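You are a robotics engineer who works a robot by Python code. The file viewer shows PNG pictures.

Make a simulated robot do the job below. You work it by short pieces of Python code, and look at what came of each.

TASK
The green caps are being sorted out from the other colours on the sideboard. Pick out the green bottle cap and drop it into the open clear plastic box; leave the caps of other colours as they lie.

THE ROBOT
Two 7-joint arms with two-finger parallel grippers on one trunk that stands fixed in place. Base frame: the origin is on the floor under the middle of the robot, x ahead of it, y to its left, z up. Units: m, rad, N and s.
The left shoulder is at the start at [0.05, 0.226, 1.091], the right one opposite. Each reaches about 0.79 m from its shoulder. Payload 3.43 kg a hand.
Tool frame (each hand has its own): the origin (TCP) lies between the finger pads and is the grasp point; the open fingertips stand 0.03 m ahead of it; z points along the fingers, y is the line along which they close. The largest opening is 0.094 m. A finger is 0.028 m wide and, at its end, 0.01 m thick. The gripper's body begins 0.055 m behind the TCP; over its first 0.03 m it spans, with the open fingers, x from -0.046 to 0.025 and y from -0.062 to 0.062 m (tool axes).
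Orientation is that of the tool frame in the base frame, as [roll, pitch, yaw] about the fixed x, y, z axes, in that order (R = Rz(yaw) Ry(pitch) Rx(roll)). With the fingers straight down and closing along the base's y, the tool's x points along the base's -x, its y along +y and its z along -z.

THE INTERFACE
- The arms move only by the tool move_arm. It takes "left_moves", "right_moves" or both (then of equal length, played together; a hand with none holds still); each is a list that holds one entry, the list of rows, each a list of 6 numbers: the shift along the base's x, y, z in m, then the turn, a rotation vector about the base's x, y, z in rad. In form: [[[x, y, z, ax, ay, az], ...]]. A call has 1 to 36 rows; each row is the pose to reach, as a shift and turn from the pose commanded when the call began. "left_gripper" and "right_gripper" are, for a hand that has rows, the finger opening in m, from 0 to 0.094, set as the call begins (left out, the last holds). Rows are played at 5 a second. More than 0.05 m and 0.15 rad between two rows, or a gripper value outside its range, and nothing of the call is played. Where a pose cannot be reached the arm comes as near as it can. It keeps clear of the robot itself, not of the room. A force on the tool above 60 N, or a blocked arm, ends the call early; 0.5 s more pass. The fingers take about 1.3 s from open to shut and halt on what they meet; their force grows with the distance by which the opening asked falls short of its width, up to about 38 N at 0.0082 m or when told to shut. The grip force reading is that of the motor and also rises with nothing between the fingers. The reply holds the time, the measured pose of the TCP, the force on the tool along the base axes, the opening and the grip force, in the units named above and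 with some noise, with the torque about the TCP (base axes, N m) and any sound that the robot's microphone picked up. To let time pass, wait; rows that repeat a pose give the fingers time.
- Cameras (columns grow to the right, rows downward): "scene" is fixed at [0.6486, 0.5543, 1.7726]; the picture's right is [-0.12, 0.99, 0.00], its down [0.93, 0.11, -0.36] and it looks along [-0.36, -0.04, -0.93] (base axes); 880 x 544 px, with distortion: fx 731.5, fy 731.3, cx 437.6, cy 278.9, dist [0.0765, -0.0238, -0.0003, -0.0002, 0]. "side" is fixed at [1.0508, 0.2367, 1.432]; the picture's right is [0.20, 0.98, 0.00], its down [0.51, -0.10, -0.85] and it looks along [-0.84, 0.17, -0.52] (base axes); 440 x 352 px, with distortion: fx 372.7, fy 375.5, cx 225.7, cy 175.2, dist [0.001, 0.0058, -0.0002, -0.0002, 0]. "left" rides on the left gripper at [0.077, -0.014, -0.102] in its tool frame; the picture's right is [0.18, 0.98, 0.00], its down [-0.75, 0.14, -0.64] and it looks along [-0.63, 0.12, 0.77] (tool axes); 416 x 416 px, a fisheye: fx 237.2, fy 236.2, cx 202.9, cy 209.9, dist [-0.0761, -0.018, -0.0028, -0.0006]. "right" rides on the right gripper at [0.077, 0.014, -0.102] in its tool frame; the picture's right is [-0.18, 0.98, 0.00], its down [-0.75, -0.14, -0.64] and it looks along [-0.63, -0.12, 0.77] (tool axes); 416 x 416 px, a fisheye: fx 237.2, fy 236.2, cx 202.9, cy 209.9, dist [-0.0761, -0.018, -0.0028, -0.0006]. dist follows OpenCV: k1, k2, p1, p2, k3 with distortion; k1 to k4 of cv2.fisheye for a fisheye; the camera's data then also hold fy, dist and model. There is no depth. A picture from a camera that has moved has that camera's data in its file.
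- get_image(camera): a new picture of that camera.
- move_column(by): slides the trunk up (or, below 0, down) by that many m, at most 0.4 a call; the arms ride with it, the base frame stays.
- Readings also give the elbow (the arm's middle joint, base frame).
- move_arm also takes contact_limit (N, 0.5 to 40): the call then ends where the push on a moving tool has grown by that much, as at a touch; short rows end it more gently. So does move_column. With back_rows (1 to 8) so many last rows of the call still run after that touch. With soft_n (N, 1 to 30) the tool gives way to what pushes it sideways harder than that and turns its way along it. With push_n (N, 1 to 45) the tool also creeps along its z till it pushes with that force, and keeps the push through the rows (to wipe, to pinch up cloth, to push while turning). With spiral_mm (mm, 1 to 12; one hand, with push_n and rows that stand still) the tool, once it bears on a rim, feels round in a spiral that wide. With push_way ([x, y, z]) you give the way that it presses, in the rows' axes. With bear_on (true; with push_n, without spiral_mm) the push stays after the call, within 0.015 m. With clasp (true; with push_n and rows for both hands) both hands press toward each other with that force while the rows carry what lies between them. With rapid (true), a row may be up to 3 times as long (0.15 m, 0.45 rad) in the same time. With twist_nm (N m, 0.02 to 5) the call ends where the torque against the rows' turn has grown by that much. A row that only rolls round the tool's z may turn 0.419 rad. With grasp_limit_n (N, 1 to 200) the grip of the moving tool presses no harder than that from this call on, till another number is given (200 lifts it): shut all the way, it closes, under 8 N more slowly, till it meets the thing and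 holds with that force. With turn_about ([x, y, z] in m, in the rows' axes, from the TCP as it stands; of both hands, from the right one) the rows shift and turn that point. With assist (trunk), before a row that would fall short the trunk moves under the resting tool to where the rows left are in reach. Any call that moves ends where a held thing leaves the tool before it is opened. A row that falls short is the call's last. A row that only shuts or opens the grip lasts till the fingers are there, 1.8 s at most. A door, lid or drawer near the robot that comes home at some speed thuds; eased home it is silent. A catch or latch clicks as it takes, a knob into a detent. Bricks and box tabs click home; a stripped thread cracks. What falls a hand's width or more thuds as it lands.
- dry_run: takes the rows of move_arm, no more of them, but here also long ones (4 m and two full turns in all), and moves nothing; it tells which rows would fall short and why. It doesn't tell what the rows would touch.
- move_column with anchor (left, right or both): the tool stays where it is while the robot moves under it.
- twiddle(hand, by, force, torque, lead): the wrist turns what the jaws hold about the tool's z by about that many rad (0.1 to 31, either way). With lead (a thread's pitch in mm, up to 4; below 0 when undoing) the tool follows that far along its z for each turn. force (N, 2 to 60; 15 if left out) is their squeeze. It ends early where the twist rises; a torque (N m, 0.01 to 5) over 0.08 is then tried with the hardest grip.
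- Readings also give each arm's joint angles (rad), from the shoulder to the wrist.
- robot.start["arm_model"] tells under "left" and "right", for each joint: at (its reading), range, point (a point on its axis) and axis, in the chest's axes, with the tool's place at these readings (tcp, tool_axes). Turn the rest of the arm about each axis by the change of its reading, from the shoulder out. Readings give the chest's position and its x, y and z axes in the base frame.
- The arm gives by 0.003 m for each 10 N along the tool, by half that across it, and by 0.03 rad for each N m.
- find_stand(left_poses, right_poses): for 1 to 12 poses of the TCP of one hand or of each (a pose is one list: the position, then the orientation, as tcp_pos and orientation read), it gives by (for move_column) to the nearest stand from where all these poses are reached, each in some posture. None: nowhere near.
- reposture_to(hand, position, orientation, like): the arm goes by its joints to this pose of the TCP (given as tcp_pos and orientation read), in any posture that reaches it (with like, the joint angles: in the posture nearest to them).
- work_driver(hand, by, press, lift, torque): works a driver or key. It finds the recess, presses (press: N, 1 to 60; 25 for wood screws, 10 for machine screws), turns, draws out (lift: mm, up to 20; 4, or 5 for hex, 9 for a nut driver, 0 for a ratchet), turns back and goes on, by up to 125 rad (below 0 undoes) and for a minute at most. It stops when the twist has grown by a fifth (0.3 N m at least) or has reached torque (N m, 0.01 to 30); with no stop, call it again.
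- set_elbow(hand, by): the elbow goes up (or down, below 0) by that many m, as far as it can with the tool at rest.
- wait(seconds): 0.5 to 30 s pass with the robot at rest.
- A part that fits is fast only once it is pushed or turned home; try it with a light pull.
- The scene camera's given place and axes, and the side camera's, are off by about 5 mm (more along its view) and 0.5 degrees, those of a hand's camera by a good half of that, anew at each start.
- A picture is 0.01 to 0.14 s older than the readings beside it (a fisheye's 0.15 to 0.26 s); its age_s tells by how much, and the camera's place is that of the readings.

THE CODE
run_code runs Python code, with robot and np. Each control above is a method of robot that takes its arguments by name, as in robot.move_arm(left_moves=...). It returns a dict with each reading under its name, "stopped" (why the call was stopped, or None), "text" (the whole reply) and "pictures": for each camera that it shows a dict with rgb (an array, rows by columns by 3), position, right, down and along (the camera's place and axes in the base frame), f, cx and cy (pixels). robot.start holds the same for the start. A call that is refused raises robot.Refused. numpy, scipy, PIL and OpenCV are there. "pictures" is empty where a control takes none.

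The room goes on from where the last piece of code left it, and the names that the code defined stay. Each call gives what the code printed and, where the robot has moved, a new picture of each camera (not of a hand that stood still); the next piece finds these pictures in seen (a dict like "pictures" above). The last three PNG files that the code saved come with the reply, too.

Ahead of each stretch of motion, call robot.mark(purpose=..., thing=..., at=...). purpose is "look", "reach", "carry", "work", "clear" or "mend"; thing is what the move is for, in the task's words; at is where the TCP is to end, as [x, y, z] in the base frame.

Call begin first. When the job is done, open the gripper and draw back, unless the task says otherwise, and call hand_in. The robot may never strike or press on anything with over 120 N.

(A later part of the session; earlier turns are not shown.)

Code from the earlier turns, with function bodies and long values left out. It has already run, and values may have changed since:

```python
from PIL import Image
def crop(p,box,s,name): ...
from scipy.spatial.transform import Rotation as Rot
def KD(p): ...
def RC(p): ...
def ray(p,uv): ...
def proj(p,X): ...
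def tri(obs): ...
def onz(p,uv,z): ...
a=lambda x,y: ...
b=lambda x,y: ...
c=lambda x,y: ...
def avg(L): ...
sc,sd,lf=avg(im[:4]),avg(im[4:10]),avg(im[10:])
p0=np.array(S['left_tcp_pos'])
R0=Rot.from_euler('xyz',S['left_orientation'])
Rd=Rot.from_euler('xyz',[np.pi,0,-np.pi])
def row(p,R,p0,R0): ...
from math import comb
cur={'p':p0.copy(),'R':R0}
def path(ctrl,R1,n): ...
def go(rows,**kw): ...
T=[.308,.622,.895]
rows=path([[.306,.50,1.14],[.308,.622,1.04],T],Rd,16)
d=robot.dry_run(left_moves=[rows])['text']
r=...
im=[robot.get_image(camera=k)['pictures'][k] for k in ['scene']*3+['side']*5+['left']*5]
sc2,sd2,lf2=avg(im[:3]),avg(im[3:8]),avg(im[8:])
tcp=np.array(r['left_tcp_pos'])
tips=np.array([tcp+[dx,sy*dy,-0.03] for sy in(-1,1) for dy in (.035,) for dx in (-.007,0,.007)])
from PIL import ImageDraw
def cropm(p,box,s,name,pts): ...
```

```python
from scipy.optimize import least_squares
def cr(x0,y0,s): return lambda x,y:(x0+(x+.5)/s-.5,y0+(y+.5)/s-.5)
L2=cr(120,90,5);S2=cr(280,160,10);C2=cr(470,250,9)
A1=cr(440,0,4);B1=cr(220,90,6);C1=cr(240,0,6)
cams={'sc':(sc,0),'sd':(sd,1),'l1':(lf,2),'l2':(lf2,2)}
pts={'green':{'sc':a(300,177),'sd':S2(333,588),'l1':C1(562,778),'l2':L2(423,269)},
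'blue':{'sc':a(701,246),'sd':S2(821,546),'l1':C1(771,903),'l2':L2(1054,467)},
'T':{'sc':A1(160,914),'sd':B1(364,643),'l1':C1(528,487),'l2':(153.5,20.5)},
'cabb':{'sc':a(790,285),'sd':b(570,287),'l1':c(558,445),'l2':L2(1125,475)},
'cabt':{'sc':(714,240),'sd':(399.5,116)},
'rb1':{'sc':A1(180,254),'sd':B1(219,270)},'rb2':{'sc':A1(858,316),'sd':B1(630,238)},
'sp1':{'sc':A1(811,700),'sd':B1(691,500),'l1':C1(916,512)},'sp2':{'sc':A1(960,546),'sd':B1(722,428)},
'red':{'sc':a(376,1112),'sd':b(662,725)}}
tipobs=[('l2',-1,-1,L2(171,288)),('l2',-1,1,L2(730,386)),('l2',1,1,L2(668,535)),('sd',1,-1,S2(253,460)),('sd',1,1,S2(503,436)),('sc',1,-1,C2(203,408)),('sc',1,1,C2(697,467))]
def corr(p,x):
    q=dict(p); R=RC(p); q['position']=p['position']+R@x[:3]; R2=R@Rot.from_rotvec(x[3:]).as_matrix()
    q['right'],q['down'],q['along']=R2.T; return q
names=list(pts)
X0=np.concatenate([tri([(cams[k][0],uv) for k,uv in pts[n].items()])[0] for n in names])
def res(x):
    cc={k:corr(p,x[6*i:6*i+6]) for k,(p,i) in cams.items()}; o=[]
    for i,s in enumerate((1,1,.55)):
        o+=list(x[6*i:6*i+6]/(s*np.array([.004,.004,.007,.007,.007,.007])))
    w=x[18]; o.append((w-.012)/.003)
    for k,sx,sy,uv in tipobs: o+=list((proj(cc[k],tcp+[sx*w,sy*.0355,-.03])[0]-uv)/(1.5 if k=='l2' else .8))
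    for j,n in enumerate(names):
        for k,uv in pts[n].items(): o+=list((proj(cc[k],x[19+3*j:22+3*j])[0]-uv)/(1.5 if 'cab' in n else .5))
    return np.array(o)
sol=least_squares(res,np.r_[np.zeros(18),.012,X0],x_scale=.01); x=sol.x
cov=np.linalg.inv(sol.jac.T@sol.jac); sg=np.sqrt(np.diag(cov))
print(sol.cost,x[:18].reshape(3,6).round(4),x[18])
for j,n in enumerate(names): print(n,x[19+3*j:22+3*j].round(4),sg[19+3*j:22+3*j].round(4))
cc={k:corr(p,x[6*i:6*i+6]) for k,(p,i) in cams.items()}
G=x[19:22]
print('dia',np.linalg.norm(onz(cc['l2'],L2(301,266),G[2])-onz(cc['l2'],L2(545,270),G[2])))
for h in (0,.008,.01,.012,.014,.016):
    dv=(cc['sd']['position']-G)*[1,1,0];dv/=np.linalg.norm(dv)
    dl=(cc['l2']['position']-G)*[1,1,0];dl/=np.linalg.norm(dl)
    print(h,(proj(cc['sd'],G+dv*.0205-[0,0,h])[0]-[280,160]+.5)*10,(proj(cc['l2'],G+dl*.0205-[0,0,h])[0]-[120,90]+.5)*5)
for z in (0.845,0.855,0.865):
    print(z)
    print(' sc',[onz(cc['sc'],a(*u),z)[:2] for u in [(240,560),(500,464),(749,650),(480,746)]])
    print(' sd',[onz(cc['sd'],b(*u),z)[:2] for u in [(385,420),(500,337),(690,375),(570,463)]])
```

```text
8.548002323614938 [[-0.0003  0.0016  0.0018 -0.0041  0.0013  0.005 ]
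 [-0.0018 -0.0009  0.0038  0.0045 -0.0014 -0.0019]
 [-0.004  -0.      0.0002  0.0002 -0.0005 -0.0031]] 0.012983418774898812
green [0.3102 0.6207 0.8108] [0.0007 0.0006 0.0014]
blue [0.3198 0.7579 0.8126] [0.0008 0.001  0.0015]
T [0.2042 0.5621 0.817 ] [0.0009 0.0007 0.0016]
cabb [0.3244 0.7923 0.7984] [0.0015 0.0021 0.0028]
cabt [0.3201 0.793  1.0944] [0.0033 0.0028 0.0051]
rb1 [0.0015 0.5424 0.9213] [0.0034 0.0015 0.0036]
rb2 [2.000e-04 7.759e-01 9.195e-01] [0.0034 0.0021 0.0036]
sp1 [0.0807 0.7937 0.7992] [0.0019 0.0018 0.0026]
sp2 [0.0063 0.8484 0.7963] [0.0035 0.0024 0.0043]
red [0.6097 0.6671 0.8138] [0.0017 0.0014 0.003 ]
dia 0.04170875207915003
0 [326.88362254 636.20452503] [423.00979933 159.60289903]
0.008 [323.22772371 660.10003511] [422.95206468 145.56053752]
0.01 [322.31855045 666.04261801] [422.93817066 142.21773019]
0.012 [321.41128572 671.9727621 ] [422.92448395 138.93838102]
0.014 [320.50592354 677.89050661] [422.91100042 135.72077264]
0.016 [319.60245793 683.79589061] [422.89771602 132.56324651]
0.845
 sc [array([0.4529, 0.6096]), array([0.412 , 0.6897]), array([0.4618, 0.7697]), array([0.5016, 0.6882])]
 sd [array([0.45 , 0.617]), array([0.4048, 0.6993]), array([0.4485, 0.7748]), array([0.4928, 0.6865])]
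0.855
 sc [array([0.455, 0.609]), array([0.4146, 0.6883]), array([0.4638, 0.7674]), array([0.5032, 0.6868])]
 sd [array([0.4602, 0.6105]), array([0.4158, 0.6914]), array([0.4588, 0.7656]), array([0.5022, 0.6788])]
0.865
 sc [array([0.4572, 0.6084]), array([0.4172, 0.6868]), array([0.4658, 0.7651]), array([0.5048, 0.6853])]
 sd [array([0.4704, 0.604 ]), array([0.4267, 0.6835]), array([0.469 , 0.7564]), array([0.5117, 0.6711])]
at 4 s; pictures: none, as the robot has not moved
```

```python
T=[.3105,.6207,.8315]
robot.mark(purpose='reach',thing='green bottle cap',at=T)
r=go(path([[.3105,.6207,.87],T],Rd,6))
if not r['stopped'] and abs(r['left_contact_force'][2])<5:
    r=go([[0.]*6],left_gripper=0.0,grasp_limit_n=15)
```

```text
clock: 5.3
left_tcp_pos: [0.3107, 0.6225, 0.831]
left_orientation: [3.141, 0.0, -3.14]
left_contact_force: [-0.6, 0.4, -0.6]
left_wrist_torque: [0.01, -0.02, 0.03]
left_finger_gap: 0.0698
left_finger_force: 0.1
left_joint angles: [0.431, 1.716, -0.831, 1.421, 1.773, -1.203, -0.274]
left_elbow: [0.0526, 0.5268, 1.1217]
right_tcp_pos: [0.4068, 0.0382, 1.0905]
right_orientation: [3.141, 0.001, -3.141]
right_contact_force: [0.2, -1.0, 0.1]
right_wrist_torque: [0.0, -0.01, 0.0]
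right_finger_gap: 0.0942
right_finger_force: 0.0
right_joint angles: [1.859, 0.082, -1.304, 1.398, -1.325, 1.895, -1.747]
right_elbow: [0.3403, -0.2305, 1.1839]
left joints allow a turn about the tool's z of: [2.618, -3.316]
trunk travel left (down, up): [-0.119, 0.148]
chest position: [-0.0005, 0.0005, 1.0914]
chest axes: [[1.0, 0.0, 0.0], [0.0, 1.0, 0.0], [0.0, 0.0, 1.0]]
clock: 7.4
left_tcp_pos: [0.3107, 0.6225, 0.831]
left_orientation: [3.141, 0.0, -3.14]
left_contact_force: [0.2, -0.1, -0.2]
left_mean force: [-0.02, 0.03, 0.13]
left_wrist_torque: [0.03, 0.0, 0.04]
left_finger_gap: 0.0396
left_finger_force: 14.2
left_joint angles: [0.431, 1.716, -0.831, 1.421, 1.773, -1.203, -0.274]
left_elbow: [0.0526, 0.5268, 1.1217]
right_tcp_pos: [0.4068, 0.0383, 1.0904]
right_orientation: [3.141, 0.001, -3.141]
right_contact_force: [-0.4, 1.2, 0.7]
right_mean force: [-0.07, 0.12, 0.04]
right_wrist_torque: [-0.04, -0.01, 0.03]
right_finger_gap: 0.0942
right_finger_force: 0.1
right_joint angles: [1.859, 0.082, -1.304, 1.398, -1.325, 1.895, -1.747]
right_elbow: [0.3403, -0.2305, 1.1839]
left joints allow a turn about the tool's z of: [2.618, -3.316]
trunk travel left (down, up): [-0.119, 0.148]
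chest position: [-0.0005, 0.0005, 1.0914]
chest axes: [[1.0, 0.0, 0.0], [0.0, 1.0, 0.0], [0.0, 0.0, 1.0]]
at 7 s; pictures: scene, left, side
```

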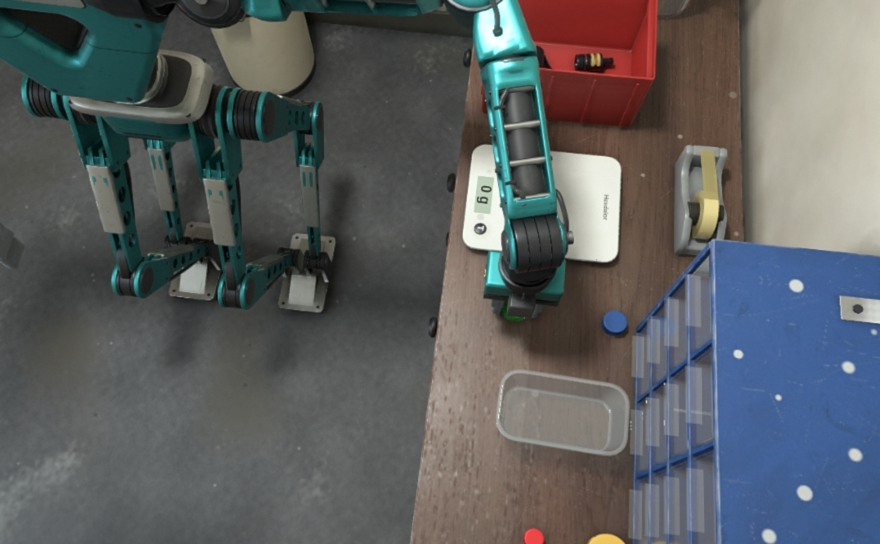

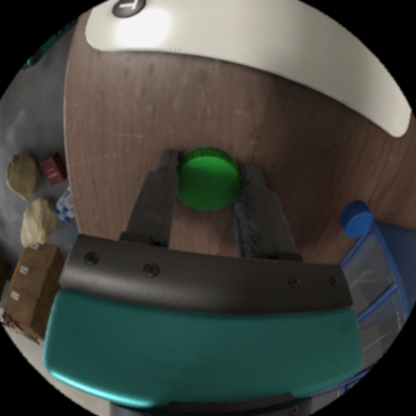

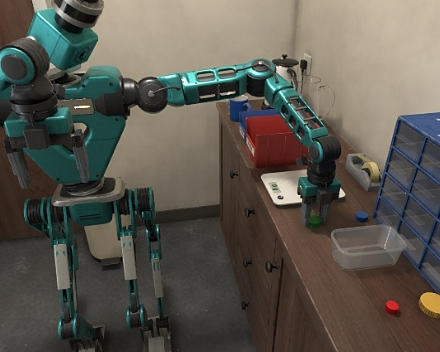

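```python
Rl=Rot.from_rotvec(0.22*np.array([0.8,-0.6,0]))*Rd
T=[.455,.682,.858]
rows=path([[.3105,.6207,.96],[.40,.655,.99],[.455,.682,.97],T],Rl,15)
ok=True
for w in rows:
    p=cur['p']+w[:3]; R=Rot.from_rotvec(w[3:])*cur['R']; cb=p+R.apply([0,0,.033])
    print(cb.round(3))
    if .385<cb[0]<.445 and cb[2]<.88: ok=False
d=robot.dry_run(left_moves=[rows])['text']; print(d,ok)
if ok and 'every row' in d:
    robot.mark(purpose='carry',thing='green bottle cap',at=T)
    r=go(rows)
```

```text
[0.311 0.621 0.802]
[0.311 0.621 0.814]
[0.313 0.622 0.831]
[0.318 0.624 0.852]
[0.328 0.629 0.876]
[0.344 0.635 0.9  ]
[0.366 0.645 0.918]
[0.394 0.657 0.927]
[0.421 0.669 0.921]
[0.441 0.678 0.902]
[0.452 0.684 0.879]
[0.457 0.686 0.858]
[0.459 0.687 0.841]
[0.459 0.688 0.83 ]
[0.459 0.688 0.826]
every row is in reach True
clock: 10.9
left_tcp_pos: [0.4546, 0.6808, 0.858]
left_orientation: [2.964, 0.131, 3.134]
left_contact_force: [-0.1, 0.1, 0.2]
left_wrist_torque: [-0.02, -0.01, -0.03]
left_finger_gap: 0.0396
left_finger_force: 13.4
left_joint angles: [0.929, 1.065, -0.422, 0.759, 0.864, -1.513, -0.527]
left_elbow: [0.1846, 0.4866, 1.0138]
right_tcp_pos: [0.4069, 0.0383, 1.0904]
right_orientation: [3.141, 0.001, -3.141]
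right_contact_force: [-0.6, -0.3, 0.2]
right_wrist_torque: [0.0, -0.02, -0.01]
right_finger_gap: 0.0942
right_finger_force: 0.1
right_joint angles: [1.859, 0.082, -1.304, 1.398, -1.325, 1.895, -1.747]
right_elbow: [0.3403, -0.2305, 1.1839]
left joints allow a turn about the tool's z of: [2.443, -3.665]
trunk travel left (down, up): [-0.119, 0.148]
chest position: [-0.0005, 0.0005, 1.0914]
chest axes: [[1.0, 0.0, 0.0], [0.0, 1.0, 0.0], [0.0, 0.0, 1.0]]
at 11 s; pictures: scene, left, side
```

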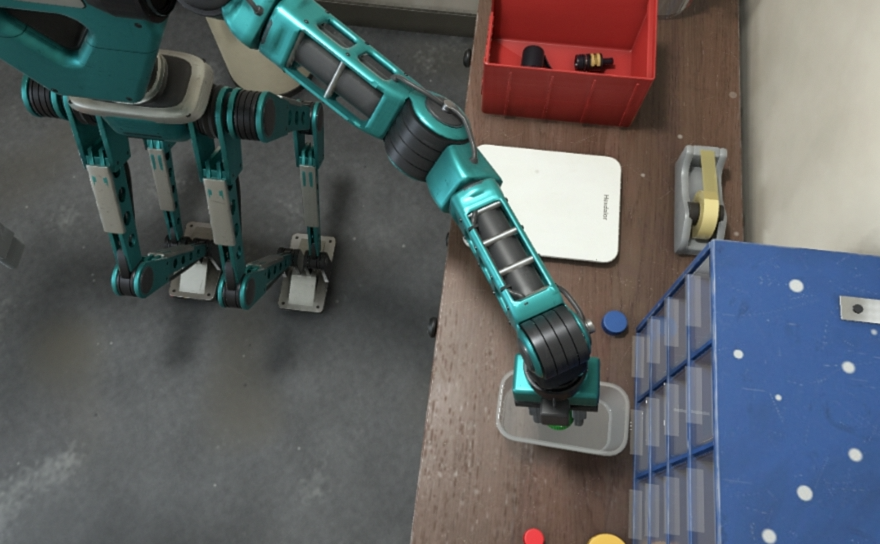

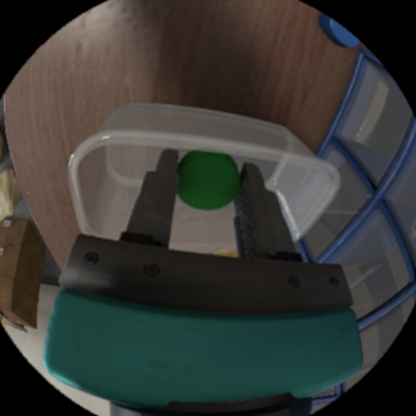

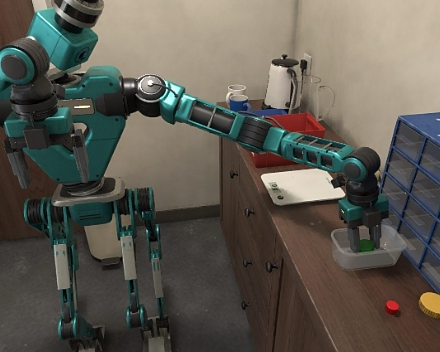

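```python
T=[.39,.56,1.02]
rows=path([[.449,.674,.94],[.435,.65,1.0],T],Rd,11)
d=robot.dry_run(left_moves=[rows])['text']; print(d)
if 'every row' in d:
    robot.mark(purpose='clear',thing='green bottle cap',at=T)
    r=go([[0.]*6],left_gripper=0.06)
    if r['left_finger_gap']>0.05:
        r=go(rows)
```

```text
every row is in reach
clock: 11.6
left_tcp_pos: [0.4545, 0.6809, 0.858]
left_orientation: [2.964, 0.131, 3.134]
left_contact_force: [0.1, 0.5, 0.3]
left_mean force: [-0.15, 0.11, -0.24]
left_wrist_torque: [0.0, 0.02, 0.03]
left_finger_gap: 0.0597
left_finger_force: 0.0
left_joint angles: [0.929, 1.065, -0.422, 0.759, 0.864, -1.513, -0.527]
left_elbow: [0.1846, 0.4866, 1.0138]
right_tcp_pos: [0.4068, 0.0383, 1.0904]
right_orientation: [3.141, 0.001, -3.141]
right_contact_force: [-0.2, 0.3, -0.3]
right_mean force: [0.05, -0.07, -0.02]
right_wrist_torque: [-0.01, 0.02, -0.01]
right_finger_gap: 0.0942
right_finger_force: 0.1
right_joint angles: [1.859, 0.082, -1.304, 1.398, -1.325, 1.895, -1.747]
right_elbow: [0.3403, -0.2305, 1.1839]
left joints allow a turn about the tool's z of: [2.443, -3.665]
trunk travel left (down, up): [-0.119, 0.148]
chest position: [-0.0005, 0.0005, 1.0914]
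chest axes: [[1.0, 0.0, 0.0], [0.0, 1.0, 0.0], [0.0, 0.0, 1.0]]
clock: 14.3
left_tcp_pos: [0.3891, 0.5608, 1.0207]
left_orientation: [3.141, -0.003, -3.141]
left_contact_force: [0.5, -0.6, -0.7]
left_wrist_torque: [0.01, -0.02, 0.0]
left_finger_gap: 0.0597
left_finger_force: 0.1
left_joint angles: [1.37, 1.379, -0.911, 1.347, 1.421, -2.012, -0.075]
left_elbow: [0.1233, 0.5206, 1.0898]
right_tcp_pos: [0.4068, 0.0383, 1.0904]
right_orientation: [3.141, 0.001, -3.141]
right_contact_force: [-0.6, 1.0, 0.2]
right_wrist_torque: [-0.01, 0.02, -0.03]
right_finger_gap: 0.0942
right_finger_force: 0.0
right_joint angles: [1.857, 0.082, -1.304, 1.4, -1.326, 1.895, -1.747]
right_elbow: [0.3403, -0.2305, 1.1839]
left joints allow a turn about the tool's z of: [2.793, -2.967]
trunk travel left (down, up): [-0.119, 0.148]
chest position: [-0.0005, 0.0005, 1.0921]
chest axes: [[1.0, 0.0, 0.0], [0.0, 1.0, 0.0], [0.0, 0.0, 1.0]]
at 14 s; pictures: scene, left, side
```

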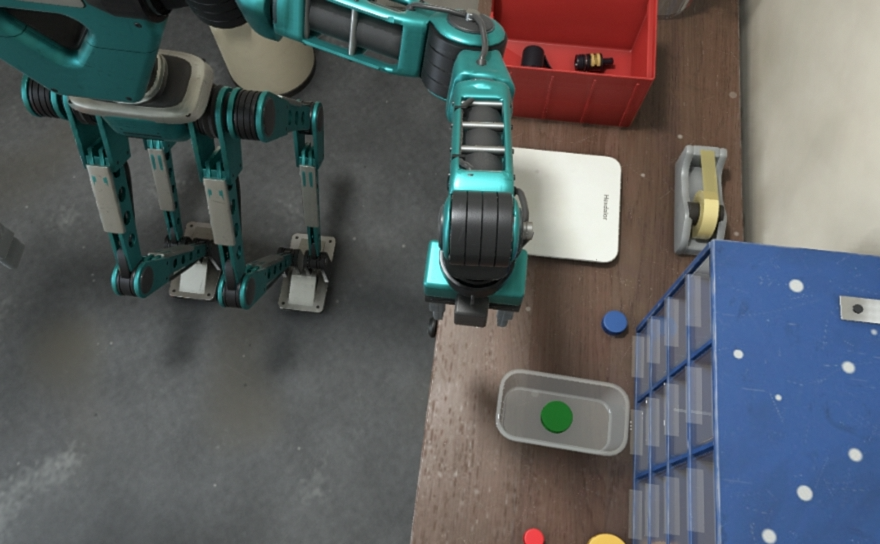

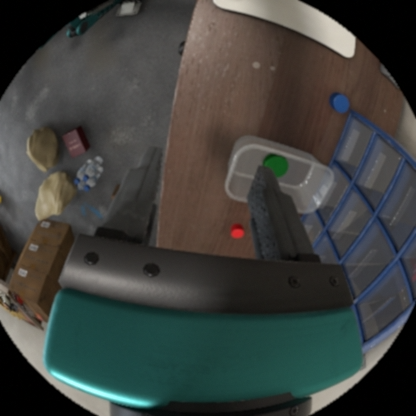

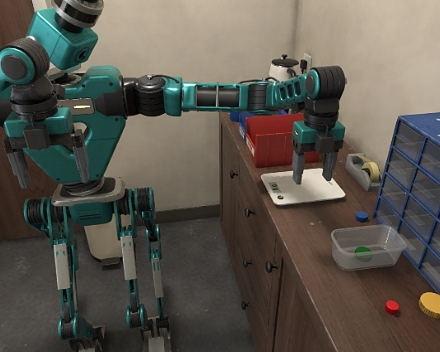

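Request:
hand_in()

```text
Handed in.
```

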